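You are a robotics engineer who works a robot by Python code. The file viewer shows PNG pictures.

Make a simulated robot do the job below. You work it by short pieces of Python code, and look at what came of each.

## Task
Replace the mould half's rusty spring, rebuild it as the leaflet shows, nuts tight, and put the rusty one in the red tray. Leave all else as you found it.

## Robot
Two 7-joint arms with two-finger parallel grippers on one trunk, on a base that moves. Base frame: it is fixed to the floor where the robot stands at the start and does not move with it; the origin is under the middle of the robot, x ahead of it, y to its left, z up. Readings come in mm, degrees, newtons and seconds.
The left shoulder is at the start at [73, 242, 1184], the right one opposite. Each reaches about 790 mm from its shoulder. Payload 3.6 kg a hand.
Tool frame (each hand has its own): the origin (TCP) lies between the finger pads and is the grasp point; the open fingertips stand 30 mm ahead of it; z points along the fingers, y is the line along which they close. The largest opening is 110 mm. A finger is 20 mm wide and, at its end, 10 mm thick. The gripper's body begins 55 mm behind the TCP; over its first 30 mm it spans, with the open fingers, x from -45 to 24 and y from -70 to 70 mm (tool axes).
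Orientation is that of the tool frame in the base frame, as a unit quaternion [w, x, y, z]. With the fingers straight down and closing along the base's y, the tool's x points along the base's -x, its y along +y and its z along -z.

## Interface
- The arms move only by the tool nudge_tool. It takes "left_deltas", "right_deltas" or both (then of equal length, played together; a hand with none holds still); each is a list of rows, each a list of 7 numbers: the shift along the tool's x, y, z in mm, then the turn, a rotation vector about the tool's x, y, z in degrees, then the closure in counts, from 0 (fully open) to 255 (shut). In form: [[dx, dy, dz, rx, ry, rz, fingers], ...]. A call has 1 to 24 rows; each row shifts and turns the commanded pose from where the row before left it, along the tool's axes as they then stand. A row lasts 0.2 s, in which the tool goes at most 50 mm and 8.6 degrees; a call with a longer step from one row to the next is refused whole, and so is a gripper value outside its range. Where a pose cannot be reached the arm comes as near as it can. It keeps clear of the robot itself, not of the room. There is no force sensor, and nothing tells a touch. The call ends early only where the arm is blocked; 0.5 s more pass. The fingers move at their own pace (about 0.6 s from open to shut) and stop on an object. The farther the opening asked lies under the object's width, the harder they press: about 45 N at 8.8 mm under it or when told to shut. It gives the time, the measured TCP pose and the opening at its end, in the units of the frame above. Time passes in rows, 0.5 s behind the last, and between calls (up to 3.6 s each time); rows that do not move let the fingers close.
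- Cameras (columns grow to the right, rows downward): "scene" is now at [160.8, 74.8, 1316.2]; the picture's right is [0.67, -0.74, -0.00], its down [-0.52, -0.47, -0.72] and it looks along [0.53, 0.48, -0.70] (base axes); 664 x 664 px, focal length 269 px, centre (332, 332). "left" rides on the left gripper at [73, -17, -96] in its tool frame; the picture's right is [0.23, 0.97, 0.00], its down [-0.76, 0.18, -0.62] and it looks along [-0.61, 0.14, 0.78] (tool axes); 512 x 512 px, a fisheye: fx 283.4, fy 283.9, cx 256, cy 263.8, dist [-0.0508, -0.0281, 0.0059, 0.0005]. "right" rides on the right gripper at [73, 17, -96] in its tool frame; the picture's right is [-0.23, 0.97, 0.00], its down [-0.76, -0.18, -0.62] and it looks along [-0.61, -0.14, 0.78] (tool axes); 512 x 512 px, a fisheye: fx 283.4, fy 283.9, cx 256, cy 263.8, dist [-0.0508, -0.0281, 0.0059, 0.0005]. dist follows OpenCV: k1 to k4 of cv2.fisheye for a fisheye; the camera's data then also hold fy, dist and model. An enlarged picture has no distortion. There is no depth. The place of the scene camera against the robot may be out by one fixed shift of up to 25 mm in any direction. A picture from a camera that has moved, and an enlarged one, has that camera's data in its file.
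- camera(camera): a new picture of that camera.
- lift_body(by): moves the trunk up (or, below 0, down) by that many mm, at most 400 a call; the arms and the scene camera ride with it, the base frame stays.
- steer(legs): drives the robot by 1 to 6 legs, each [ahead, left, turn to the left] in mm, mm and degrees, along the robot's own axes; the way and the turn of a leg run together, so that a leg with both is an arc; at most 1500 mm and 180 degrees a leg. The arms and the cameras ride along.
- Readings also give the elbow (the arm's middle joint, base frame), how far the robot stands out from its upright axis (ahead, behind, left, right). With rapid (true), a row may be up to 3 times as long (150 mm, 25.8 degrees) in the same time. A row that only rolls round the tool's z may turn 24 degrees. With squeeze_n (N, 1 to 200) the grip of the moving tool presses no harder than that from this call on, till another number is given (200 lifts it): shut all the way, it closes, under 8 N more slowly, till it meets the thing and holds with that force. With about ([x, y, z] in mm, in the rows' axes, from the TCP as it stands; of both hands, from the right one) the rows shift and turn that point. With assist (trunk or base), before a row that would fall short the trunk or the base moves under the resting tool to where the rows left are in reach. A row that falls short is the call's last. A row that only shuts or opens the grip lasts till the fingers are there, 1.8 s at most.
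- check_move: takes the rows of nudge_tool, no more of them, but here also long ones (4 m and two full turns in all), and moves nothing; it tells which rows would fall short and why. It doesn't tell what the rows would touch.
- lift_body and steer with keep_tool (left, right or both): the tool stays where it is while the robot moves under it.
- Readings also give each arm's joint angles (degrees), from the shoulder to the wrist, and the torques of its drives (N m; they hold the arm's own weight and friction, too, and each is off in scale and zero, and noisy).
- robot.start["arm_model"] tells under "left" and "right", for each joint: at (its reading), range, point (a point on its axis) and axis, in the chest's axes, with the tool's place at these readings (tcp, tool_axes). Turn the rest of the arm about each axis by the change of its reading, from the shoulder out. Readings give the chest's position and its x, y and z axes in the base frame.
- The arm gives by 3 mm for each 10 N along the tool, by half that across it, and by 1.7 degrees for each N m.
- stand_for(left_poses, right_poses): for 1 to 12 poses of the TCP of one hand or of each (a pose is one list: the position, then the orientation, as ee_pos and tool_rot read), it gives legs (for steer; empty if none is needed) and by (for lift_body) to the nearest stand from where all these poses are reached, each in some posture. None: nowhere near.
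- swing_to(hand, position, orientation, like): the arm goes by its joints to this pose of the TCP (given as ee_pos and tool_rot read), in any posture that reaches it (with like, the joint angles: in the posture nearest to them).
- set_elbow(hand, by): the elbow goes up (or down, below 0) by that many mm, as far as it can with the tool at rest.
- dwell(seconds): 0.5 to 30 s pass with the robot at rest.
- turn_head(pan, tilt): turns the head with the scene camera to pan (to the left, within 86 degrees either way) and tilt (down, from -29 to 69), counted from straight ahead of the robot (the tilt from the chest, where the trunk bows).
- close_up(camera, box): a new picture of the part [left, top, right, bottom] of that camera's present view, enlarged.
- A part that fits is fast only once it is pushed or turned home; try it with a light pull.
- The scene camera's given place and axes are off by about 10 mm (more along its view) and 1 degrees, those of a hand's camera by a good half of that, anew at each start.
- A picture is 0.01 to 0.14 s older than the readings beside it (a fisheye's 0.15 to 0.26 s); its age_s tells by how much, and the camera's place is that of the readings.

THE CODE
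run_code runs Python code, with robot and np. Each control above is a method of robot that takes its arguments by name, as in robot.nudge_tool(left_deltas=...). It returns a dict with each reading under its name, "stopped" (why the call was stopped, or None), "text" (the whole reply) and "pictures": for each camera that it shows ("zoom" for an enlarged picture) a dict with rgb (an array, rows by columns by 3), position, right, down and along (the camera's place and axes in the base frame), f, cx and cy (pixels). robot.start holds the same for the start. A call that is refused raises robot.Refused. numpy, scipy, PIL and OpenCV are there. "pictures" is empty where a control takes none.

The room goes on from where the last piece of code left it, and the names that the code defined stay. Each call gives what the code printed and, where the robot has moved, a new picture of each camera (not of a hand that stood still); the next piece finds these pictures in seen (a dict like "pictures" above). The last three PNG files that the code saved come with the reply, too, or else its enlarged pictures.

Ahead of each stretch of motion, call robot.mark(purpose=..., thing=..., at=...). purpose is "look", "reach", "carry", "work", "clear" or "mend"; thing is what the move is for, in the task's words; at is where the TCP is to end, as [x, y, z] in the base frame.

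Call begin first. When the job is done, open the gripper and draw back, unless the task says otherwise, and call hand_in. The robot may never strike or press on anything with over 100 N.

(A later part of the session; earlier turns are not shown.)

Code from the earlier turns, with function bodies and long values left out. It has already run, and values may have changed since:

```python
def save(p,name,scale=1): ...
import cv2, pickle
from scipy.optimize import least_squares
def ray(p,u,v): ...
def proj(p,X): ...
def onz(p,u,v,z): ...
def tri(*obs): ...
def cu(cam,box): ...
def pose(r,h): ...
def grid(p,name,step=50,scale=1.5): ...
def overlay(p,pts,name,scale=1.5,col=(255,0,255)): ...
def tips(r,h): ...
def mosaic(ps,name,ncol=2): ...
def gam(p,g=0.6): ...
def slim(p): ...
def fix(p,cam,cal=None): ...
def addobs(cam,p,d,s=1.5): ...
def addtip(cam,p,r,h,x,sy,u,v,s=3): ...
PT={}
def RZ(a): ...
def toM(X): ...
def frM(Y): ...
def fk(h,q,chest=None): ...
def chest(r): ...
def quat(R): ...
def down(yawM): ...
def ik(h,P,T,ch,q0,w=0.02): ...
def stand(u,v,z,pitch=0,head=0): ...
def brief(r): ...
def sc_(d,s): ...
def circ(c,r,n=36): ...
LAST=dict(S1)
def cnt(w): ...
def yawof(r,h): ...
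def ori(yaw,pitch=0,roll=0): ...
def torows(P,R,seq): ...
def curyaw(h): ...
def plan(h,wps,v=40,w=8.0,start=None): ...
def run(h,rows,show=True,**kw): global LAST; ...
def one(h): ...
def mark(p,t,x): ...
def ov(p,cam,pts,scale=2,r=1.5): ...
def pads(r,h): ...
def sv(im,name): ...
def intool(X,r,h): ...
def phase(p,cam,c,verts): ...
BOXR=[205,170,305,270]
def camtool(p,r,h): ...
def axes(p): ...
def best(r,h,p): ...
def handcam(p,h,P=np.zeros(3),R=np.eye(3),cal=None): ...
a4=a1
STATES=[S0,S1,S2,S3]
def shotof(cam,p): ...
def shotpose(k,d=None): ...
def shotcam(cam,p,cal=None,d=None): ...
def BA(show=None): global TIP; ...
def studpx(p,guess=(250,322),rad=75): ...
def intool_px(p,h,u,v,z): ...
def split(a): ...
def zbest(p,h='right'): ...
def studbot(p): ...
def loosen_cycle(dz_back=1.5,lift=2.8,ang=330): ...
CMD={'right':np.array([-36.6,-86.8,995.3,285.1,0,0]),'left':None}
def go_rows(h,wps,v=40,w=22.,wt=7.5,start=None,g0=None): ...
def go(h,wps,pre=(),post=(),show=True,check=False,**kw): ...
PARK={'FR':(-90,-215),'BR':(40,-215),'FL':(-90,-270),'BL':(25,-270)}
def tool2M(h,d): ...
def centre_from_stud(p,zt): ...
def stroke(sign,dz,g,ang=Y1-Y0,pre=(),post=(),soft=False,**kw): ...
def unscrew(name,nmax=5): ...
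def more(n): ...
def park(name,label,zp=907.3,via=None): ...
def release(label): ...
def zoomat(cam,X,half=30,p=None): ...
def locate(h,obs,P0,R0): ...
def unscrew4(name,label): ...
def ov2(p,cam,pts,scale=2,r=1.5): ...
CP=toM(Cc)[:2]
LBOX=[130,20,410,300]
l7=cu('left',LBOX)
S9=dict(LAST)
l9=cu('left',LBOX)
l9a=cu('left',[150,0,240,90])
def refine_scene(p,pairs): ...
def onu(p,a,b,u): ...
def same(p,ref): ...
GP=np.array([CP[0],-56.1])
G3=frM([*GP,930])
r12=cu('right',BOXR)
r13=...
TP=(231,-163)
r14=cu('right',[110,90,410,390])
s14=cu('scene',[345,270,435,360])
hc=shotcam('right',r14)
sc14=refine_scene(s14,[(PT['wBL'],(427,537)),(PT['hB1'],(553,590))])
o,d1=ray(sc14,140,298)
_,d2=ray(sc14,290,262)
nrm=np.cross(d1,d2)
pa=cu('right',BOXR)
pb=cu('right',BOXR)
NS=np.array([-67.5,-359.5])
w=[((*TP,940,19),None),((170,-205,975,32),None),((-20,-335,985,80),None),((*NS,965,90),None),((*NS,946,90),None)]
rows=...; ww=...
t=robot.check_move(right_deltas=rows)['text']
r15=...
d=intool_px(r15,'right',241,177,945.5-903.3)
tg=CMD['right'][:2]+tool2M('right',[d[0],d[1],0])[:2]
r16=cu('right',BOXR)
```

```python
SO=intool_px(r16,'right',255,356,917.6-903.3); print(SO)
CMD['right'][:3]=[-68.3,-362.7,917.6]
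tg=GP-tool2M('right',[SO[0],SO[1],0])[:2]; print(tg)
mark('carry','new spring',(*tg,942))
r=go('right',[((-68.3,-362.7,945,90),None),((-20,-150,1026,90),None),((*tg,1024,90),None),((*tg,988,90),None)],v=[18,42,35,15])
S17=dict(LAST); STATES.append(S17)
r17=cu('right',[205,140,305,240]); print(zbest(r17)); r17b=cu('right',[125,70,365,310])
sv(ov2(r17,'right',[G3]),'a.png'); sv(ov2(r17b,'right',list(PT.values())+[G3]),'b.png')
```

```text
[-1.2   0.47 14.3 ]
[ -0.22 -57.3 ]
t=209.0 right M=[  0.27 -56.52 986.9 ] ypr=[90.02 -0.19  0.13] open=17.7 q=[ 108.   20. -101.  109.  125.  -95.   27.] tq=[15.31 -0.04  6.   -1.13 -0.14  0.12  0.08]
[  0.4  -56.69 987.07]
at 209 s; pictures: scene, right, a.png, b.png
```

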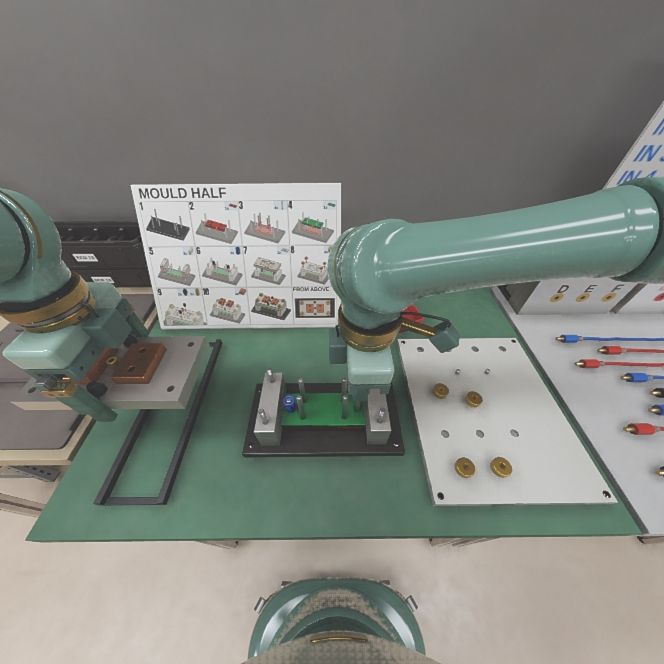

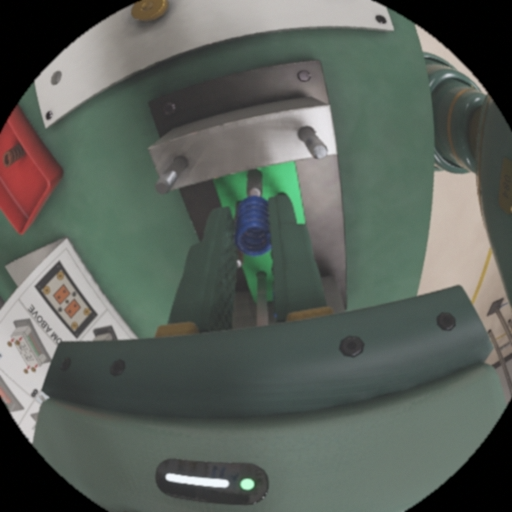

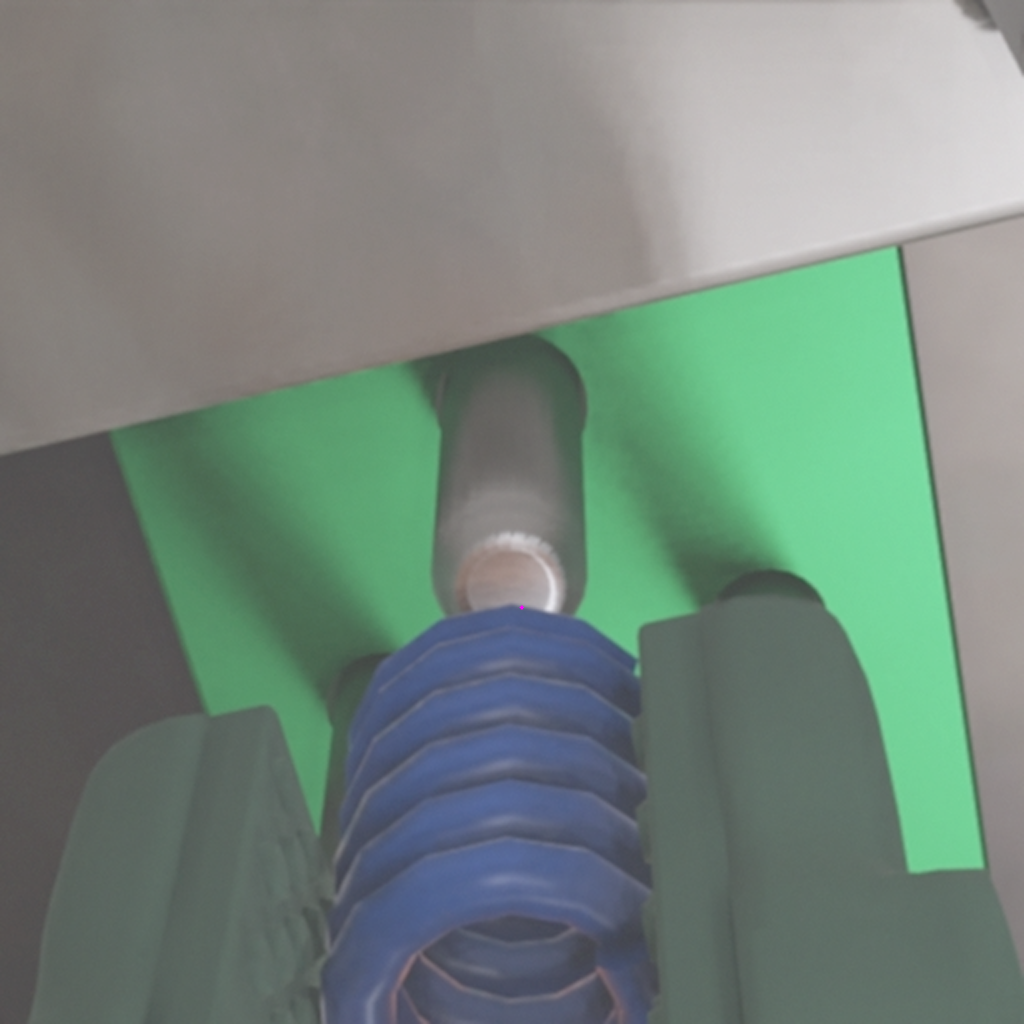

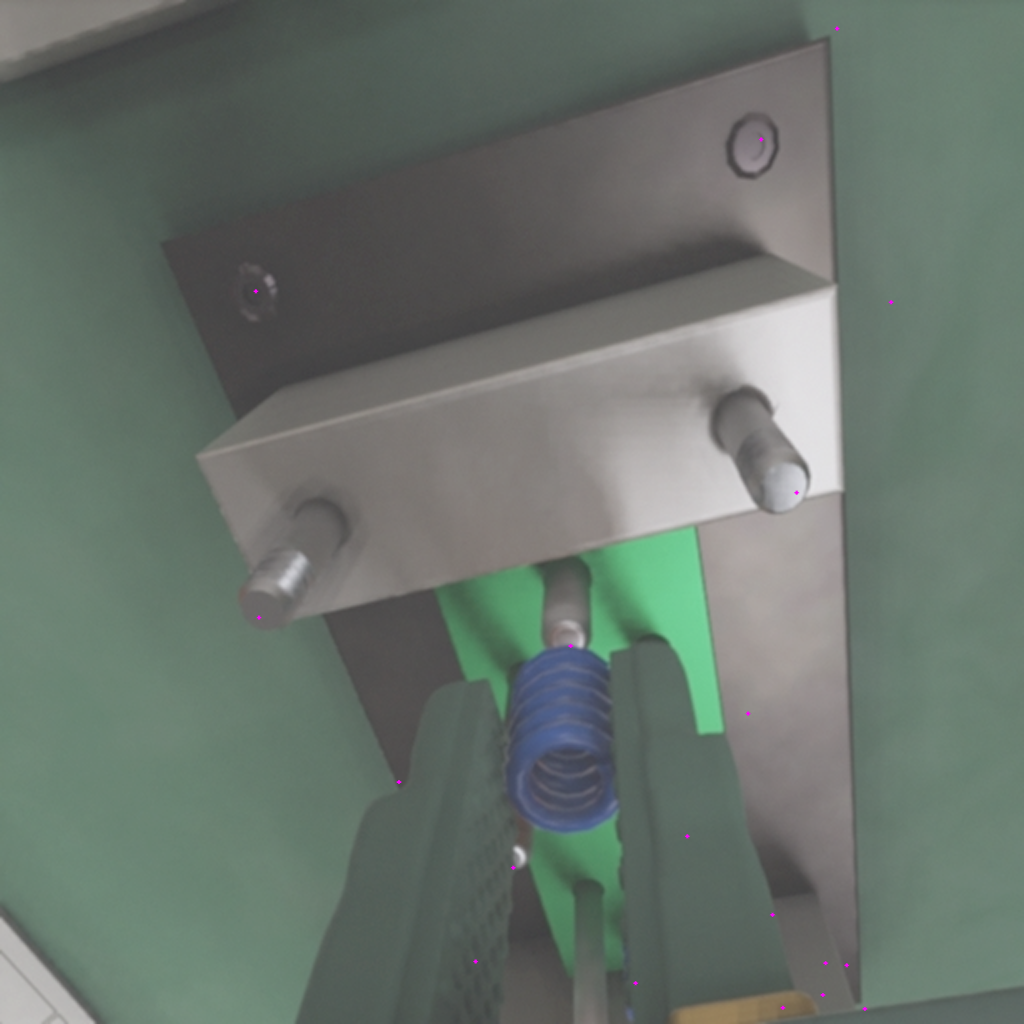

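```python
P0,R0=best(LAST,'right',r17)
res=locate('right',[(r17b,783/2,488/2,PT['nFR']),(r17b,262/2,610/2,PT['nBR']),(r17b,752/2,146/2,PT['sFR']),(r17b,257/2,292/2,PT['sBR'])],P0,R0); print(res)
zt=res[0][2]-930
pin=intool_px(r17,'right',511/2,589/2,zt); print('pin in tool',pin)
# spring axis in the tool: top centre and lower rim
print('top',SO,'lower rim',intool_px(r17,'right',517/2,604/2,42),'old lower rim',intool_px(r13,'right',240,133,42))
ring=lambda c,z,r:[np.array([c[0]+r*np.cos(a),c[1]+r*np.sin(a),z]) for a in np.linspace(0,2*np.pi,40)]
def ovt(p,h,pts,scale=2,r=1.3):
    im=cv2.resize(gam(p,0.7),None,fx=scale,fy=scale,interpolation=cv2.INTER_CUBIC).copy()
    for u,v in proj(handcam(p,h),np.array(pts)): cv2.circle(im,(int(round(u*scale*16)),int(round(v*scale*16))),int(16*r),(255,0,255),-1,cv2.LINE_AA,4)
    return im
r17c=cu('right',[205,160,305,260])
sv(ovt(r17c,'right',ring(SO,14.3,9.2)+ring(SO,42,9.2)+ring(pin,zt,2.7)),'a.png')
```

```text
(array([ -0.5 , -57.08, 990.75]), array([-0.73, -0.66,  3.68, -0.09,  0.04,  0.05]), array([ 0.32,  0.51, -0.65,  0.06,  0.27, -1.2 ,  0.29,  0.76]))
pin in tool [-0.73  0.17 60.75]
top [-1.2   0.47 14.3 ] lower rim [ 6.71  2.47 42.  ] old lower rim [ 8.3   0.84 42.  ]
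at 209 s; pictures: a.png
```

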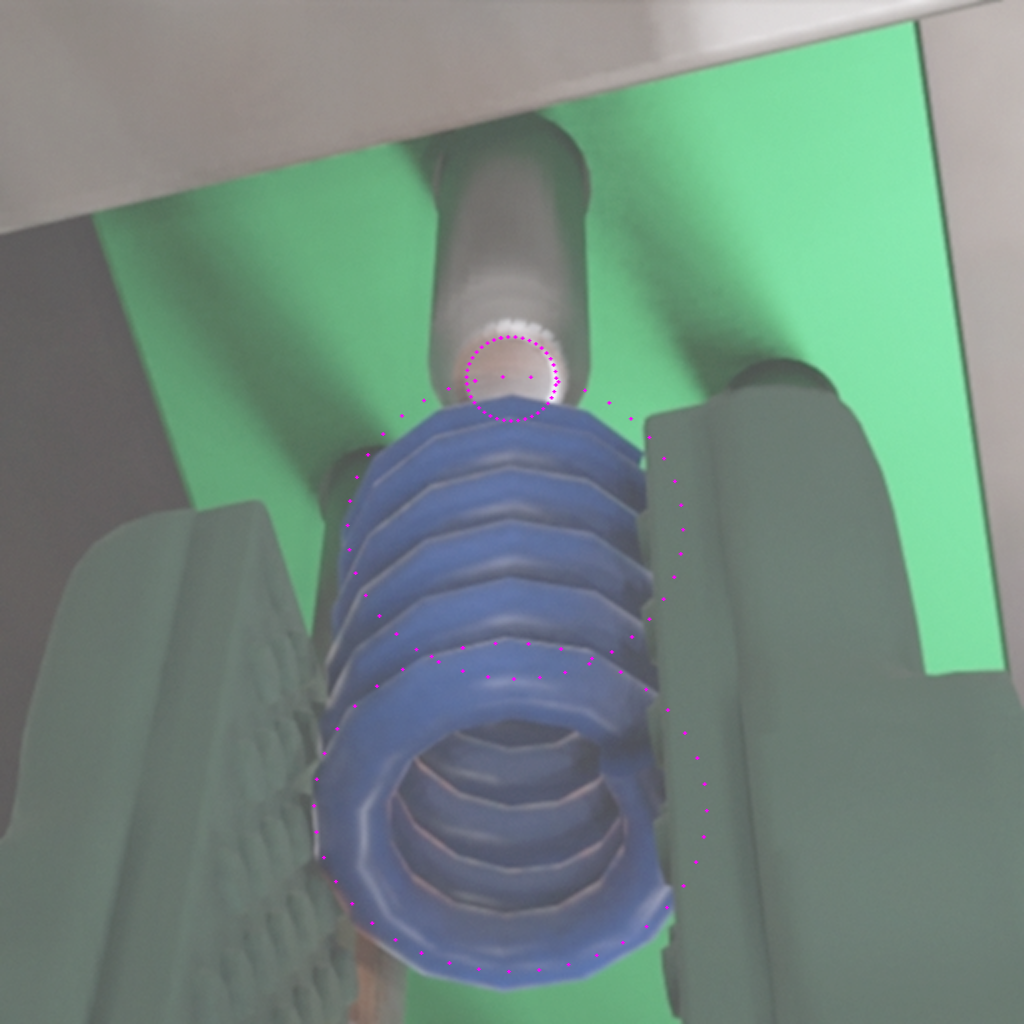

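```python
def settle():
    r=robot.dwell(seconds=0.5); LAST.update(r); return r
settle(); one('right')
r18=cu('right',[205,140,305,240]); r18b=cu('right',[125,70,365,310]); print(zbest(r18),r18['age_s'],r17['age_s'])
S18=dict(LAST); STATES.append(S18)
sv(ov2(r18,'right',[G3]),'a.png'); sv(ov2(r18b,'right',list(PT.values())+[G3]),'b.png')
```

```text
t=209.5 right M=[  0.3  -56.74 987.  ] ypr=[90.02 -0.19  0.13] open=17.7 q=[ 108.   20. -101.  109.  125.  -95.   27.] tq=[15.34 -0.16  6.09 -1.63 -0.03  0.03 -0.02]
[  0.39 -56.9  987.21] 0.227 0.216
at 210 s; pictures: scene, a.png, b.png
```

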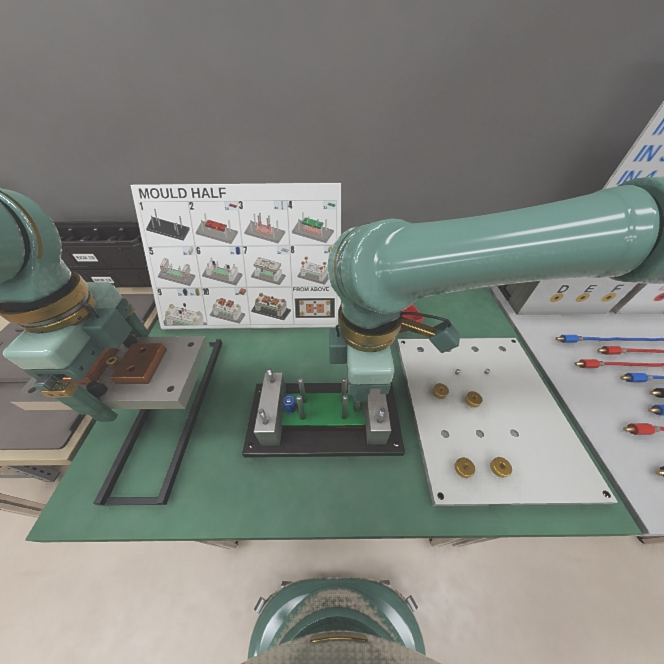

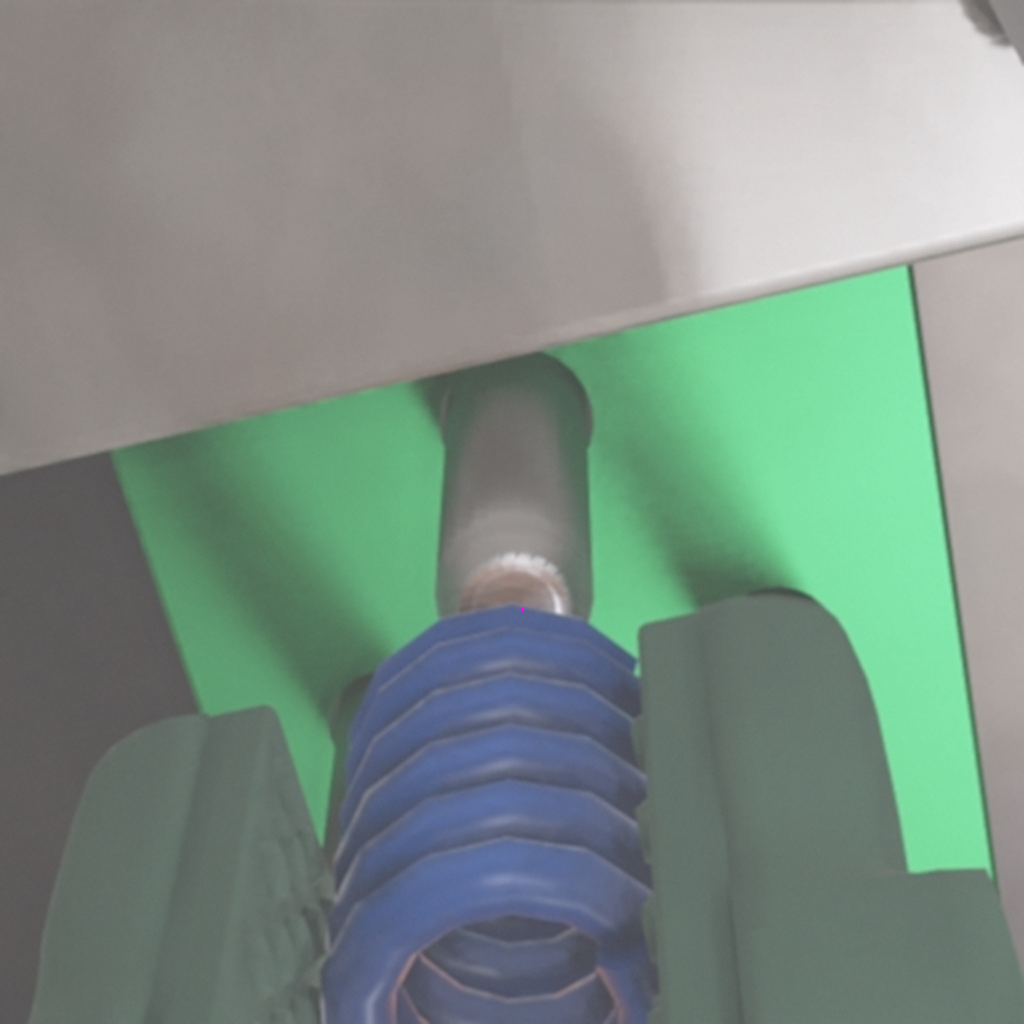

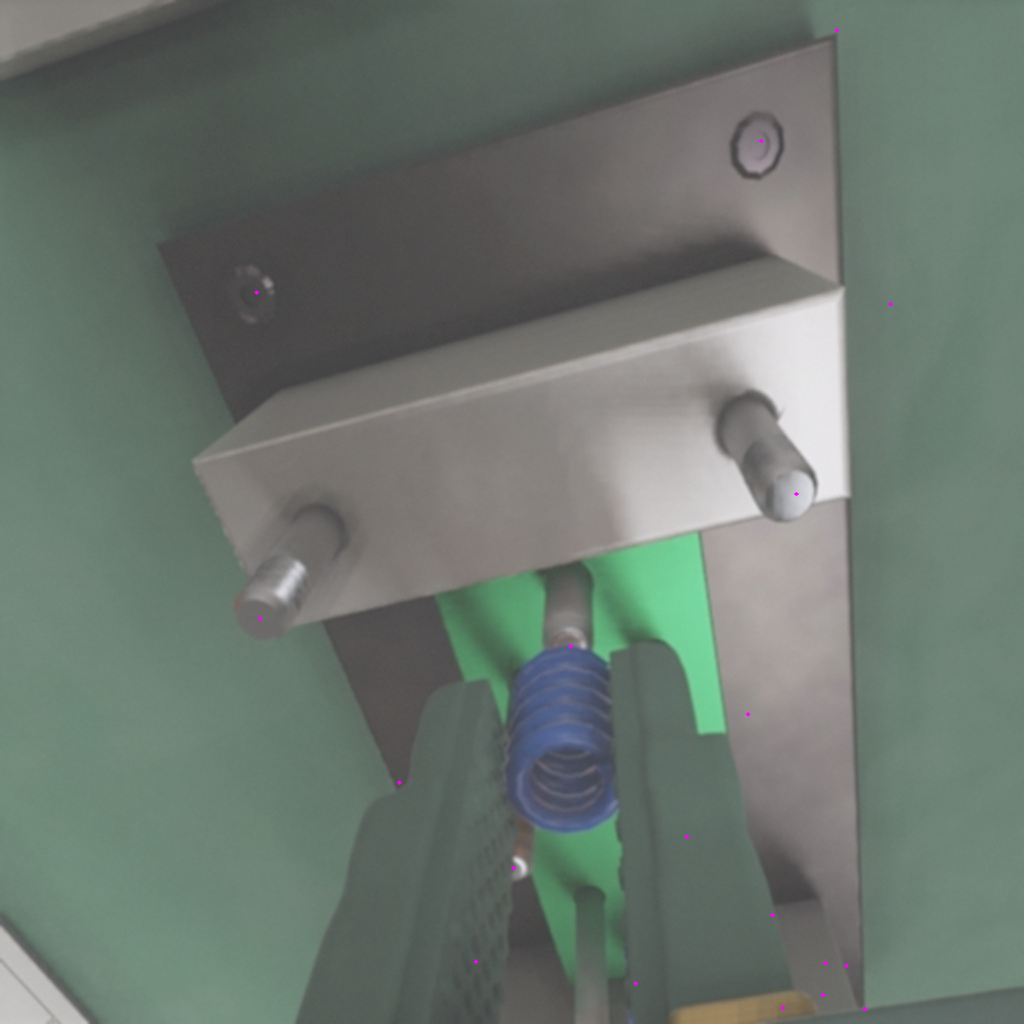

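```python
P0,R0=best(LAST,'right',r18)
res=locate('right',[(r18b,792/2,496/2,PT['nFR']),(r18b,258/2,619/2,PT['nBR']),(r18b,757/2,145/2,PT['sFR']),(r18b,253/2,294/2,PT['sBR'])],P0,R0); print(res)
zt=res[0][2]-930
pin=intool_px(r18,'right',515/2,611/2,zt); print('pin in tool',pin)
CMD['right'][2]=res[0][2]
tg=CMD['right'][:2]+tool2M('right',[pin[0]-SO[0],pin[1]-SO[1],0])[:2]; print(tg,CMD['right'])
mark('work','new spring',(*tg,942))
r=go('right',[((*tg,978,90),None),((*tg,962,90),None)],v=[6,4],post=[255])
r19=cu('right',BOXR); print(zbest(r19))
```

```text
(array([ -0.08, -57.16, 987.53]), array([-0.36, -0.39,  0.31, -0.07,  0.1 ,  0.07]), array([-0.4 , -0.04, -0.4 ,  0.56,  0.07, -0.89,  1.23,  0.2 ]))
pin in tool [-0.76  0.45 57.53]
[ -0.21 -57.75] [ -0.22 -57.3  987.53  90.     0.     0.  ]
t=211.6 right M=[  0.7  -58.36 963.8 ] ypr=[90.02 -0.09  0.07] open=17.7 q=[ 105.   20. -102.  109.  121.  -93.   26.] tq=[14.74 -0.45  6.4  -1.37 -0.11  0.14 -0.02]
[  0.62 -58.24 962.84]
at 212 s; pictures: scene, right, 257_zoom.png
```

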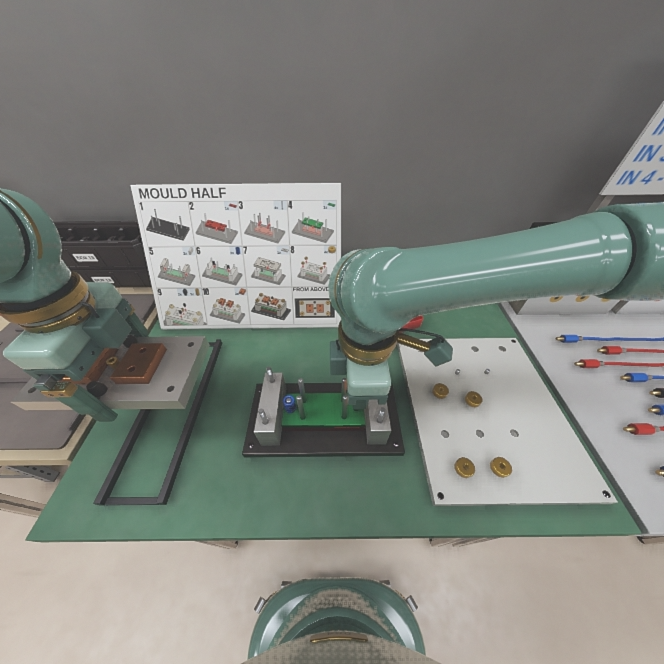

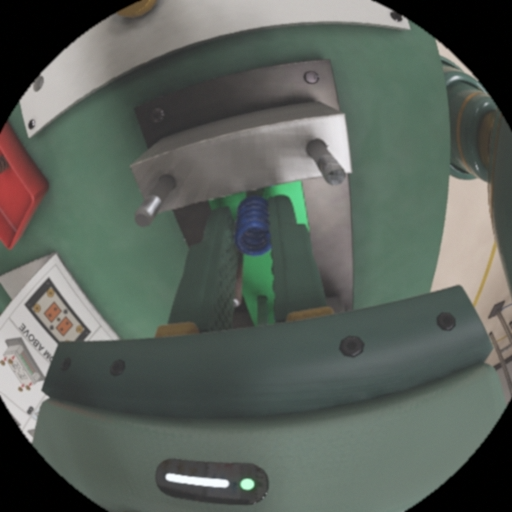

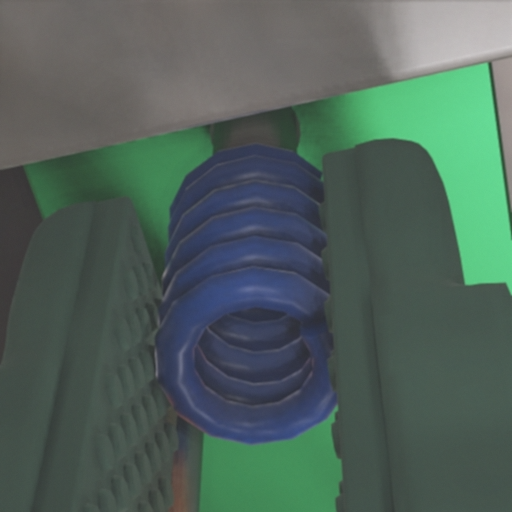

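```python
r=go('right',[((*tg,941.0,90),None)],v=6,post=[255])
r20=cu('right',BOXR); print(zbest(r20)); mosaic([gam(r20),gam(r12)],'a.png')
```

```text
t=212.8 right M=[ -0.09 -58.2  943.4 ] ypr=[90.02 -0.09  0.07] open=17.7 q=[ 103.   19. -104.  109.  118.  -92.   26.] tq=[14.2  -1.07  5.95 -1.6  -0.47  0.45 -0.01]
[ -0.95 -57.72 943.17]
at 213 s; pictures: scene, right, a.png
```

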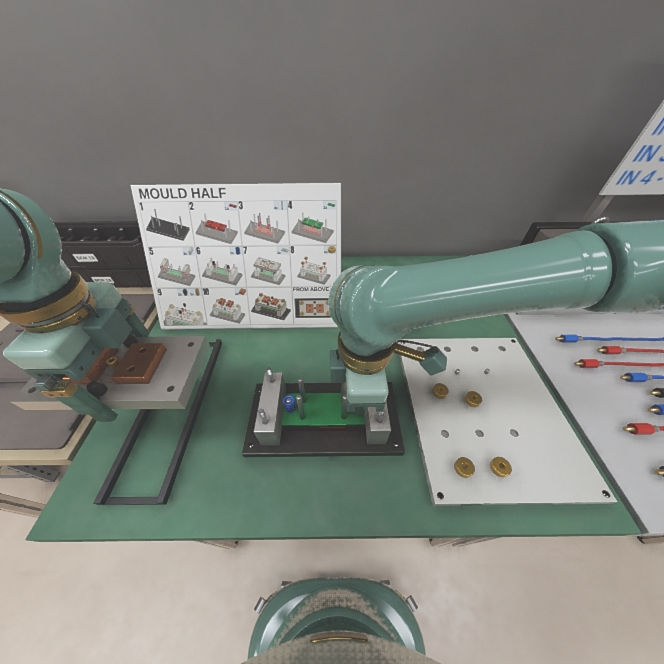

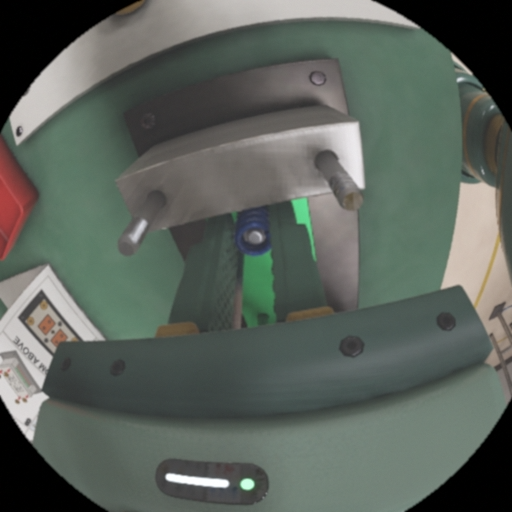

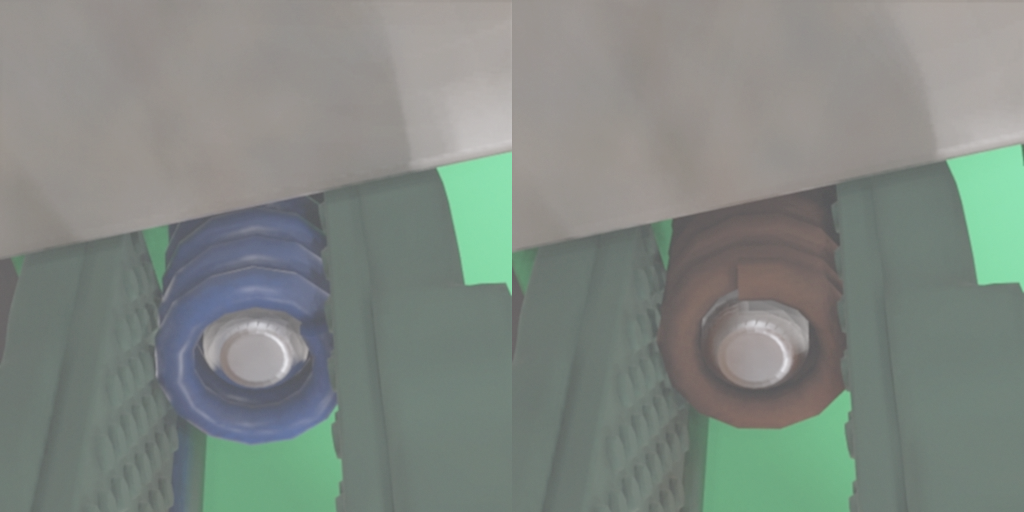

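```python
mark('clear','new spring',(*tg,1012))
r=run('right',[[0,0,0,0,0,0,cnt(31)]]); r21=cu('right',BOXR); print(zbest(r21))
CMD['right'][2]=(CMD['right'][2]+zbest(r21)[2])/2
# parked nuts from the head camera
pu,pv=PARK['BR']
w=[((*tg,1008,90),None),((15,-135,1016,170),cnt(36)),((pu,pv,965,275),None),((pu,pv,928,285),None)]
rows,_,_=go_rows('right',w,v=[22,35,35,18],w=20)
t=robot.check_move(right_deltas=rows)['text']; print(len(rows),t)
if t.startswith('every'):
    mark('reach','nut',(pu,pv,907))
    r=go('right',w,v=[22,35,35,18],w=20,rapid=True)
    s21=cu('scene',[270,365,380,475])
    mosaic([gam(r21),gam(r20)],'a.png'); save(s21,'b.png',1.5)
```

```text
t=213.5 right M=[ -0.02 -56.74 943.2 ] ypr=[89.95 -0.03  0.16] open=31.4 q=[ 103.   19. -104.  108.  118.  -92.   26.] tq=[14.86 -0.22  5.86 -0.54 -0.09  0.02  0.03]
[  0.44 -56.51 943.08]
17 every row is in reach
t=217.4 right M=[  40.22 -216.15  928.3 ] ypr=[285.   0.   0.] open=36.6 q=[  61.   39.  -54.  111.  118. -138. -173.] tq=[13.58  1.04  5.11  2.14 -0.13  0.16  0.05]
at 217 s; pictures: scene, right, a.png, b.png
```

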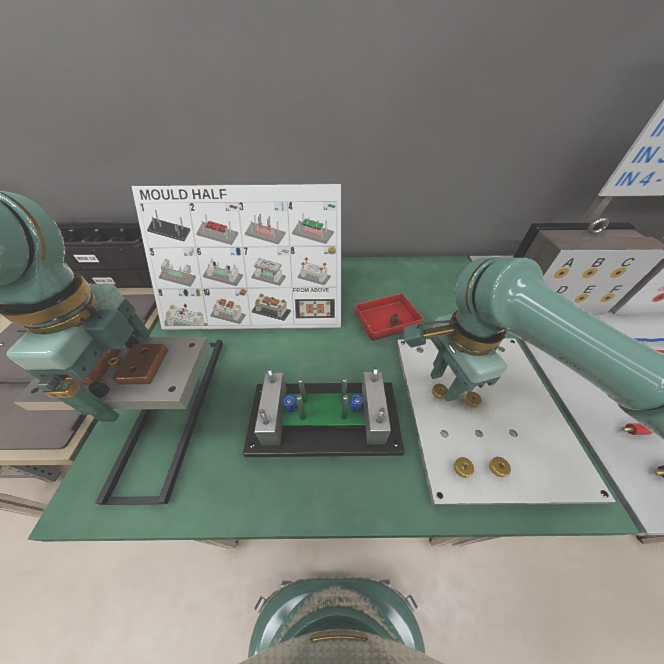

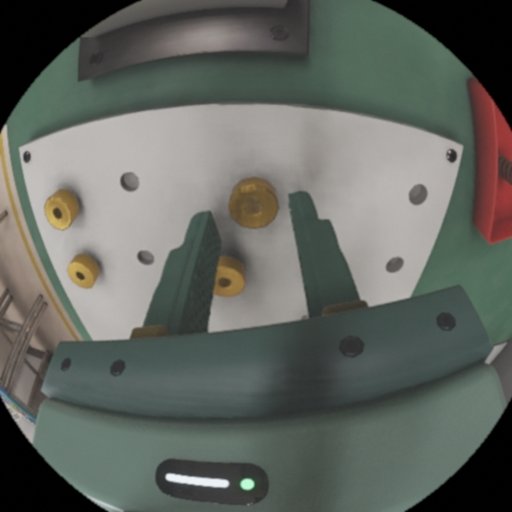

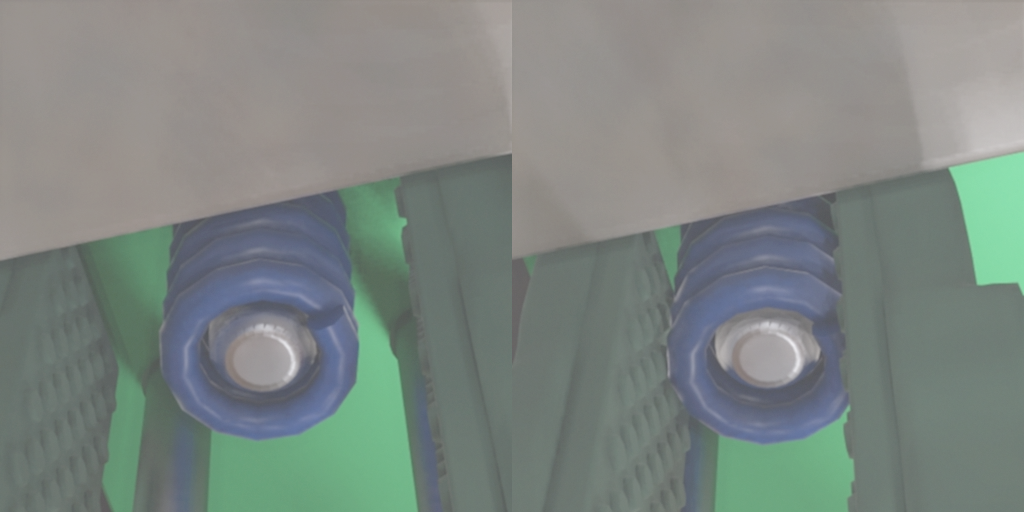

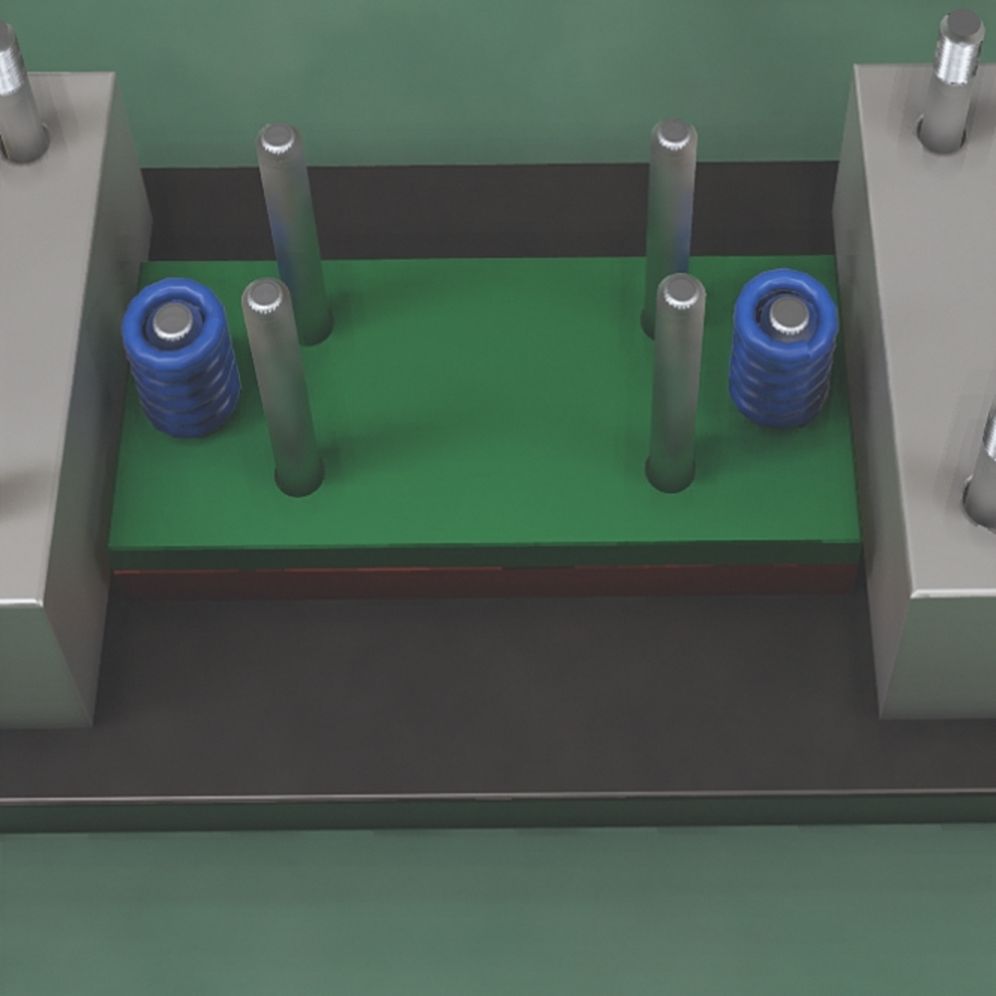

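```python
settle()
def nutfit(p,ztop,x0=(0,0),freez=False,held=False,R=13.45,H=12.3):
    im=cv2.GaussianBlur(p['rgb'],(0,0),1.0).astype(float)
    m=(((im[...,0]-im[...,2])/(im.max(2)+5)>0.27)&(im[...,0]>im[...,1])).astype(np.uint8)
    m=cv2.morphologyEx(m,cv2.MORPH_OPEN,np.ones((3,3),np.uint8))
    hc=handcam(p,'right'); g=proj(hc,[x0[0],x0[1],ztop])[0]
    cs,_=cv2.findContours(m,cv2.RETR_EXTERNAL,cv2.CHAIN_APPROX_NONE)
    c=max([c for c in cs if len(c)>200],key=lambda c:cv2.pointPolygonTest(c,(float(g[0]),float(g[1])),True))[:,0].astype(float)+0.5
    c=c[(c.min(1)>2)&(c.max(1)<509)][::3]
    if held: c=c[np.abs(c[:,0]-g[0])<105]
    def hull(x):
        a=np.radians(x[2]+30*np.arange(12)); z=ztop+x[3]
        V=np.array([[x[0]+R*np.cos(t),x[1]+R*np.sin(t),zz] for zz in(z+0.5,z+H-0.5) for t in a])
        return cv2.convexHull(proj(hc,V).astype(np.float32))[:,0].astype(float)
    def dist(x):
        h=hull(x); e=np.roll(h,-1,0)-h; n=np.stack([e[:,1],-e[:,0]],1); n/=np.linalg.norm(n,axis=1)[:,None]
        if ((h.mean(0)-h)*n).sum(1).mean()>0: n=-n
        return ((c[:,None]-h[None])*n[None]).sum(2).max(1)
    f=lambda x:np.concatenate([dist(x)-x[4],[x[3]*(0.5 if freez else 30),x[4]*1.0]])
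    s=min([least_squares(f,[x0[0],x0[1],ph,0,0],loss='soft_l1',diff_step=None,jac=lambda x:np.stack([(f(x+d)-f(x-d))/(2*d.sum()) for d in np.diag([.05,.05,.3,.05,.05])],1)) for ph in(5,15,25)],key=lambda s:s.cost)
    x=s.x.copy(); x[2]%=30; x[3]+=ztop
    return x,np.sqrt(np.mean(dist(s.x)**2))
print('test on first nut (stud at -1.1,-0.1,19):',nutfit(a4,19,held=True))
print('test BR hover (stud -0.7,-0.29):',nutfit(pb if False else a4,19,held=True,freez=True))
BOXH=[200,150,310,260]
r22=cu('right',BOXH); zb_=zbest(r22); print(zb_)
NTOP=873.6+15.2
fit=nutfit(r22,zb_[2]-NTOP); print(fit)
```

```text
test on first nut (stud at -1.1,-0.1,19): (array([-2.16,  0.02, 15.24, 19.  , -1.84]), np.float64(11.752919041631445))
test BR hover (stud -0.7,-0.29): (array([-2.01,  0.06, 15.24, 18.73, -2.17]), np.float64(11.91209772756875))
[  39.99 -215.48  927.69]
(array([ 0.45, -0.15, 15.05, 38.88, -1.8 ]), np.float64(2.4472811452829206))
at 218 s; pictures: scene, 269_zoom.png
```

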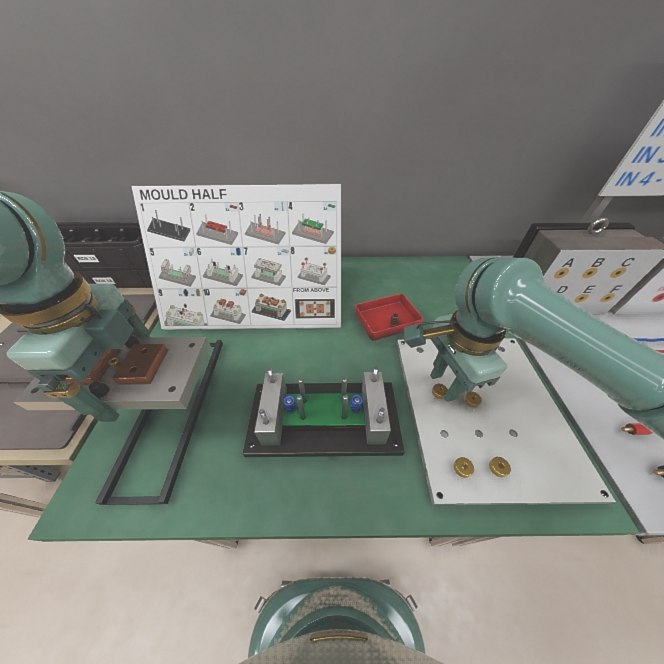

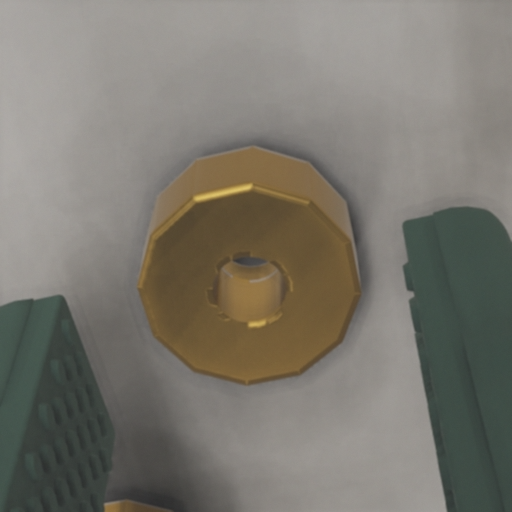

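```python
CMD['right'][2]=927.8
tg=CMD['right'][:2]+tool2M('right',[0.45,-0.15,0])[:2]
mark('reach','nut',(*tg,907.3))
r=go('right',[((*tg,907.3,225),None)],v=5,w=12,post=[255],rapid=True)
r23=cu('right',BOXR); print(zbest(r23))
# has the plate moved in the left hand?
l11=cu('left',LBOX)
def shift(p,q,box):
    a=cv2.cvtColor(p['rgb'],cv2.COLOR_RGB2GRAY).astype(np.float32); b=cv2.cvtColor(q['rgb'],cv2.COLOR_RGB2GRAY).astype(np.float32)
    g=lambda x:np.hypot(cv2.Sobel(cv2.GaussianBlur(x,(0,0),1.2),cv2.CV_32F,1,0),cv2.Sobel(cv2.GaussianBlur(x,(0,0),1.2),cv2.CV_32F,0,1))**0.7
    a,b=g(a),g(b); x0,y0,x1,y1=box; m=14
    X0,Y0_=max(x0-m,0),max(y0-m,0)
    c=cv2.matchTemplate(b[Y0_:y1+m,X0:x1+m],a[y0:y1,x0:x1],cv2.TM_CCOEFF_NORMED); _,mx,_,(i,j)=cv2.minMaxLoc(c)
    sub=lambda l,c_,r_:0.5*(l-r_)/(l-2*c_+r_)
    di=sub(*c[j,i-1:i+2]) if 0<i<c.shape[1]-1 else 0; dj=sub(*c[j-1:j+2,i]) if 0<j<c.shape[0]-1 else 0
    return np.array([i+di+X0-x0,j+dj+Y0_-y0]),round(mx,2)
for b in((20,80,70,130),(295,185,345,235),(85,275,135,325),(115,375,160,410)): print(shift(l7,l9,b),shift(l9,l11,b))
```

```text
t=219.5 right M=[  40.1  -215.58  906.7 ] ypr=[224.75  -0.19  -0.12] open=25.1 q=[  64.   41.  -62.  110.  112. -126. -120.] tq=[14.11  0.53  5.58  1.36 -0.04 -0.04 -0.02]
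[  40.13 -215.18  907.15]
(array([ 0.05, -0.03], dtype=float32), 0.99) (array([-0.74, -1.96], dtype=float32), 0.7)
(array([0.06, 0.27], dtype=float32), 0.67) (array([ 2.36, -2.73], dtype=float32), 0.4)
(array([ 0.35, -0.04], dtype=float32), 0.96) (array([ 0.16, -0.83], dtype=float32), 0.66)
(array([0.04, 0.01], dtype=float32), 0.96) (array([-0.05, -0.13], dtype=float32), 0.97)
at 220 s; pictures: scene, right, 272_zoom.png, 273_zoom.png
```

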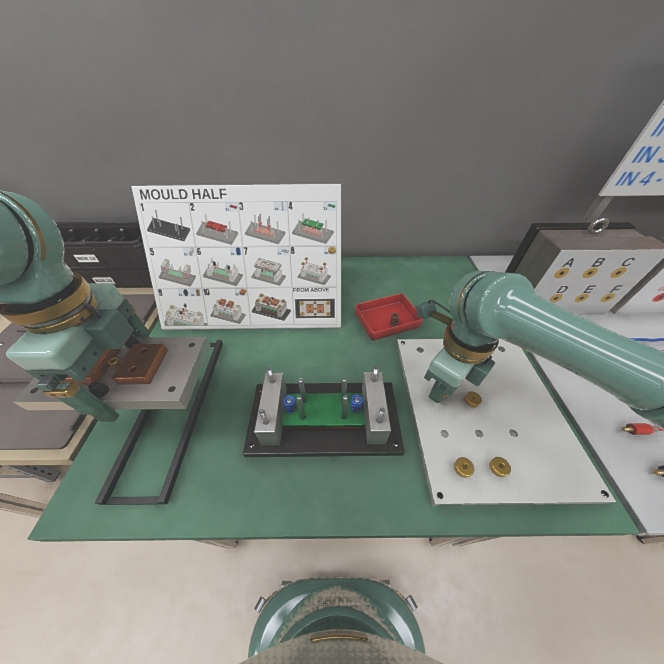

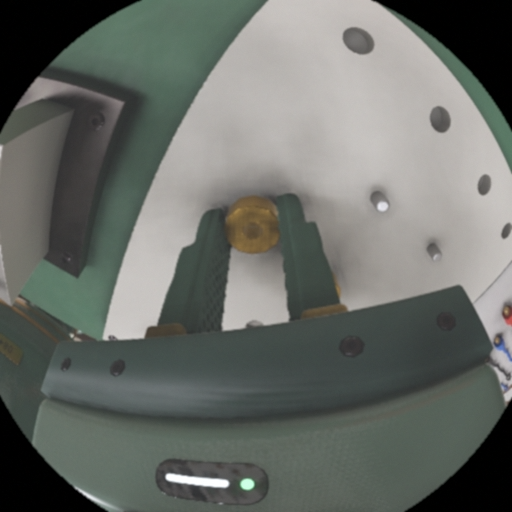

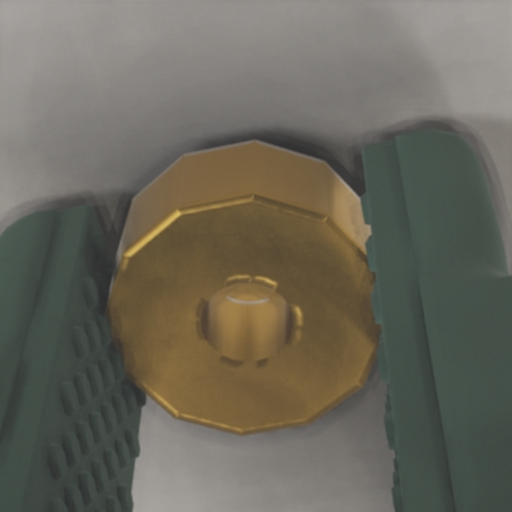

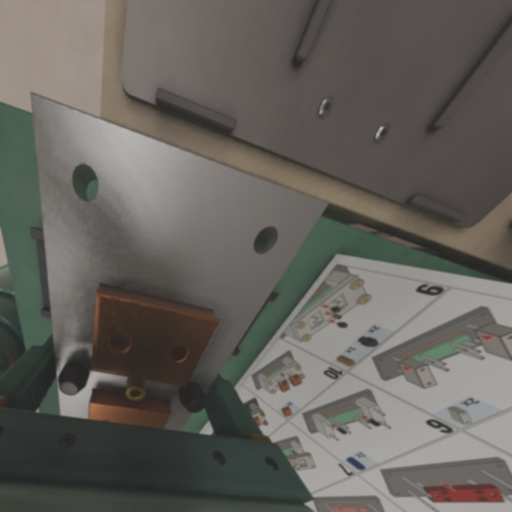

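```python
mark('carry','top plate',(CP[0],CP[1],950))
r=go('left',[((0,50,1021,-90.06),None),((CP[0],CP[1],1008,-90.06),None),((CP[0],CP[1],990,-90.06),None)],v=[35,22,8])
settle(); one('left')
l12=cu('left',LBOX); print(zbest(l12,'left'),'ref',toM(best(S9,'left',l9)[0]))
l12a=cu('left',[150,0,240,90]); s12a=cu('scene',[235,385,305,455]); s12b=cu('scene',[340,385,410,455])
mosaic([gam(l9a),gam(l12a)],'a.png');mosaic([gam(s12a),gam(s12b)],'b.png')
```

```text
t=222.4 left M=[  0.36  -0.71 991.4 ] ypr=[-90.14   0.07   0.09] open=104.1 q=[ 107.   17. -100.  107.  125.  -97.   29.] tq=[21.86  0.43 10.68 -1.46  0.07  0.06  0.05]
t=222.9 left M=[  0.64  -0.49 991.4 ] ypr=[-90.14   0.07   0.09] open=104.1 q=[ 107.   17. -100.  107.  125.  -97.   29.] tq=[22.45  0.36 10.7  -1.47  0.08  0.05  0.09]
[  0.26  -0.6  991.19] ref [ -1.16  -0.51 990.44]
at 223 s; pictures: scene, left, a.png, b.png
```

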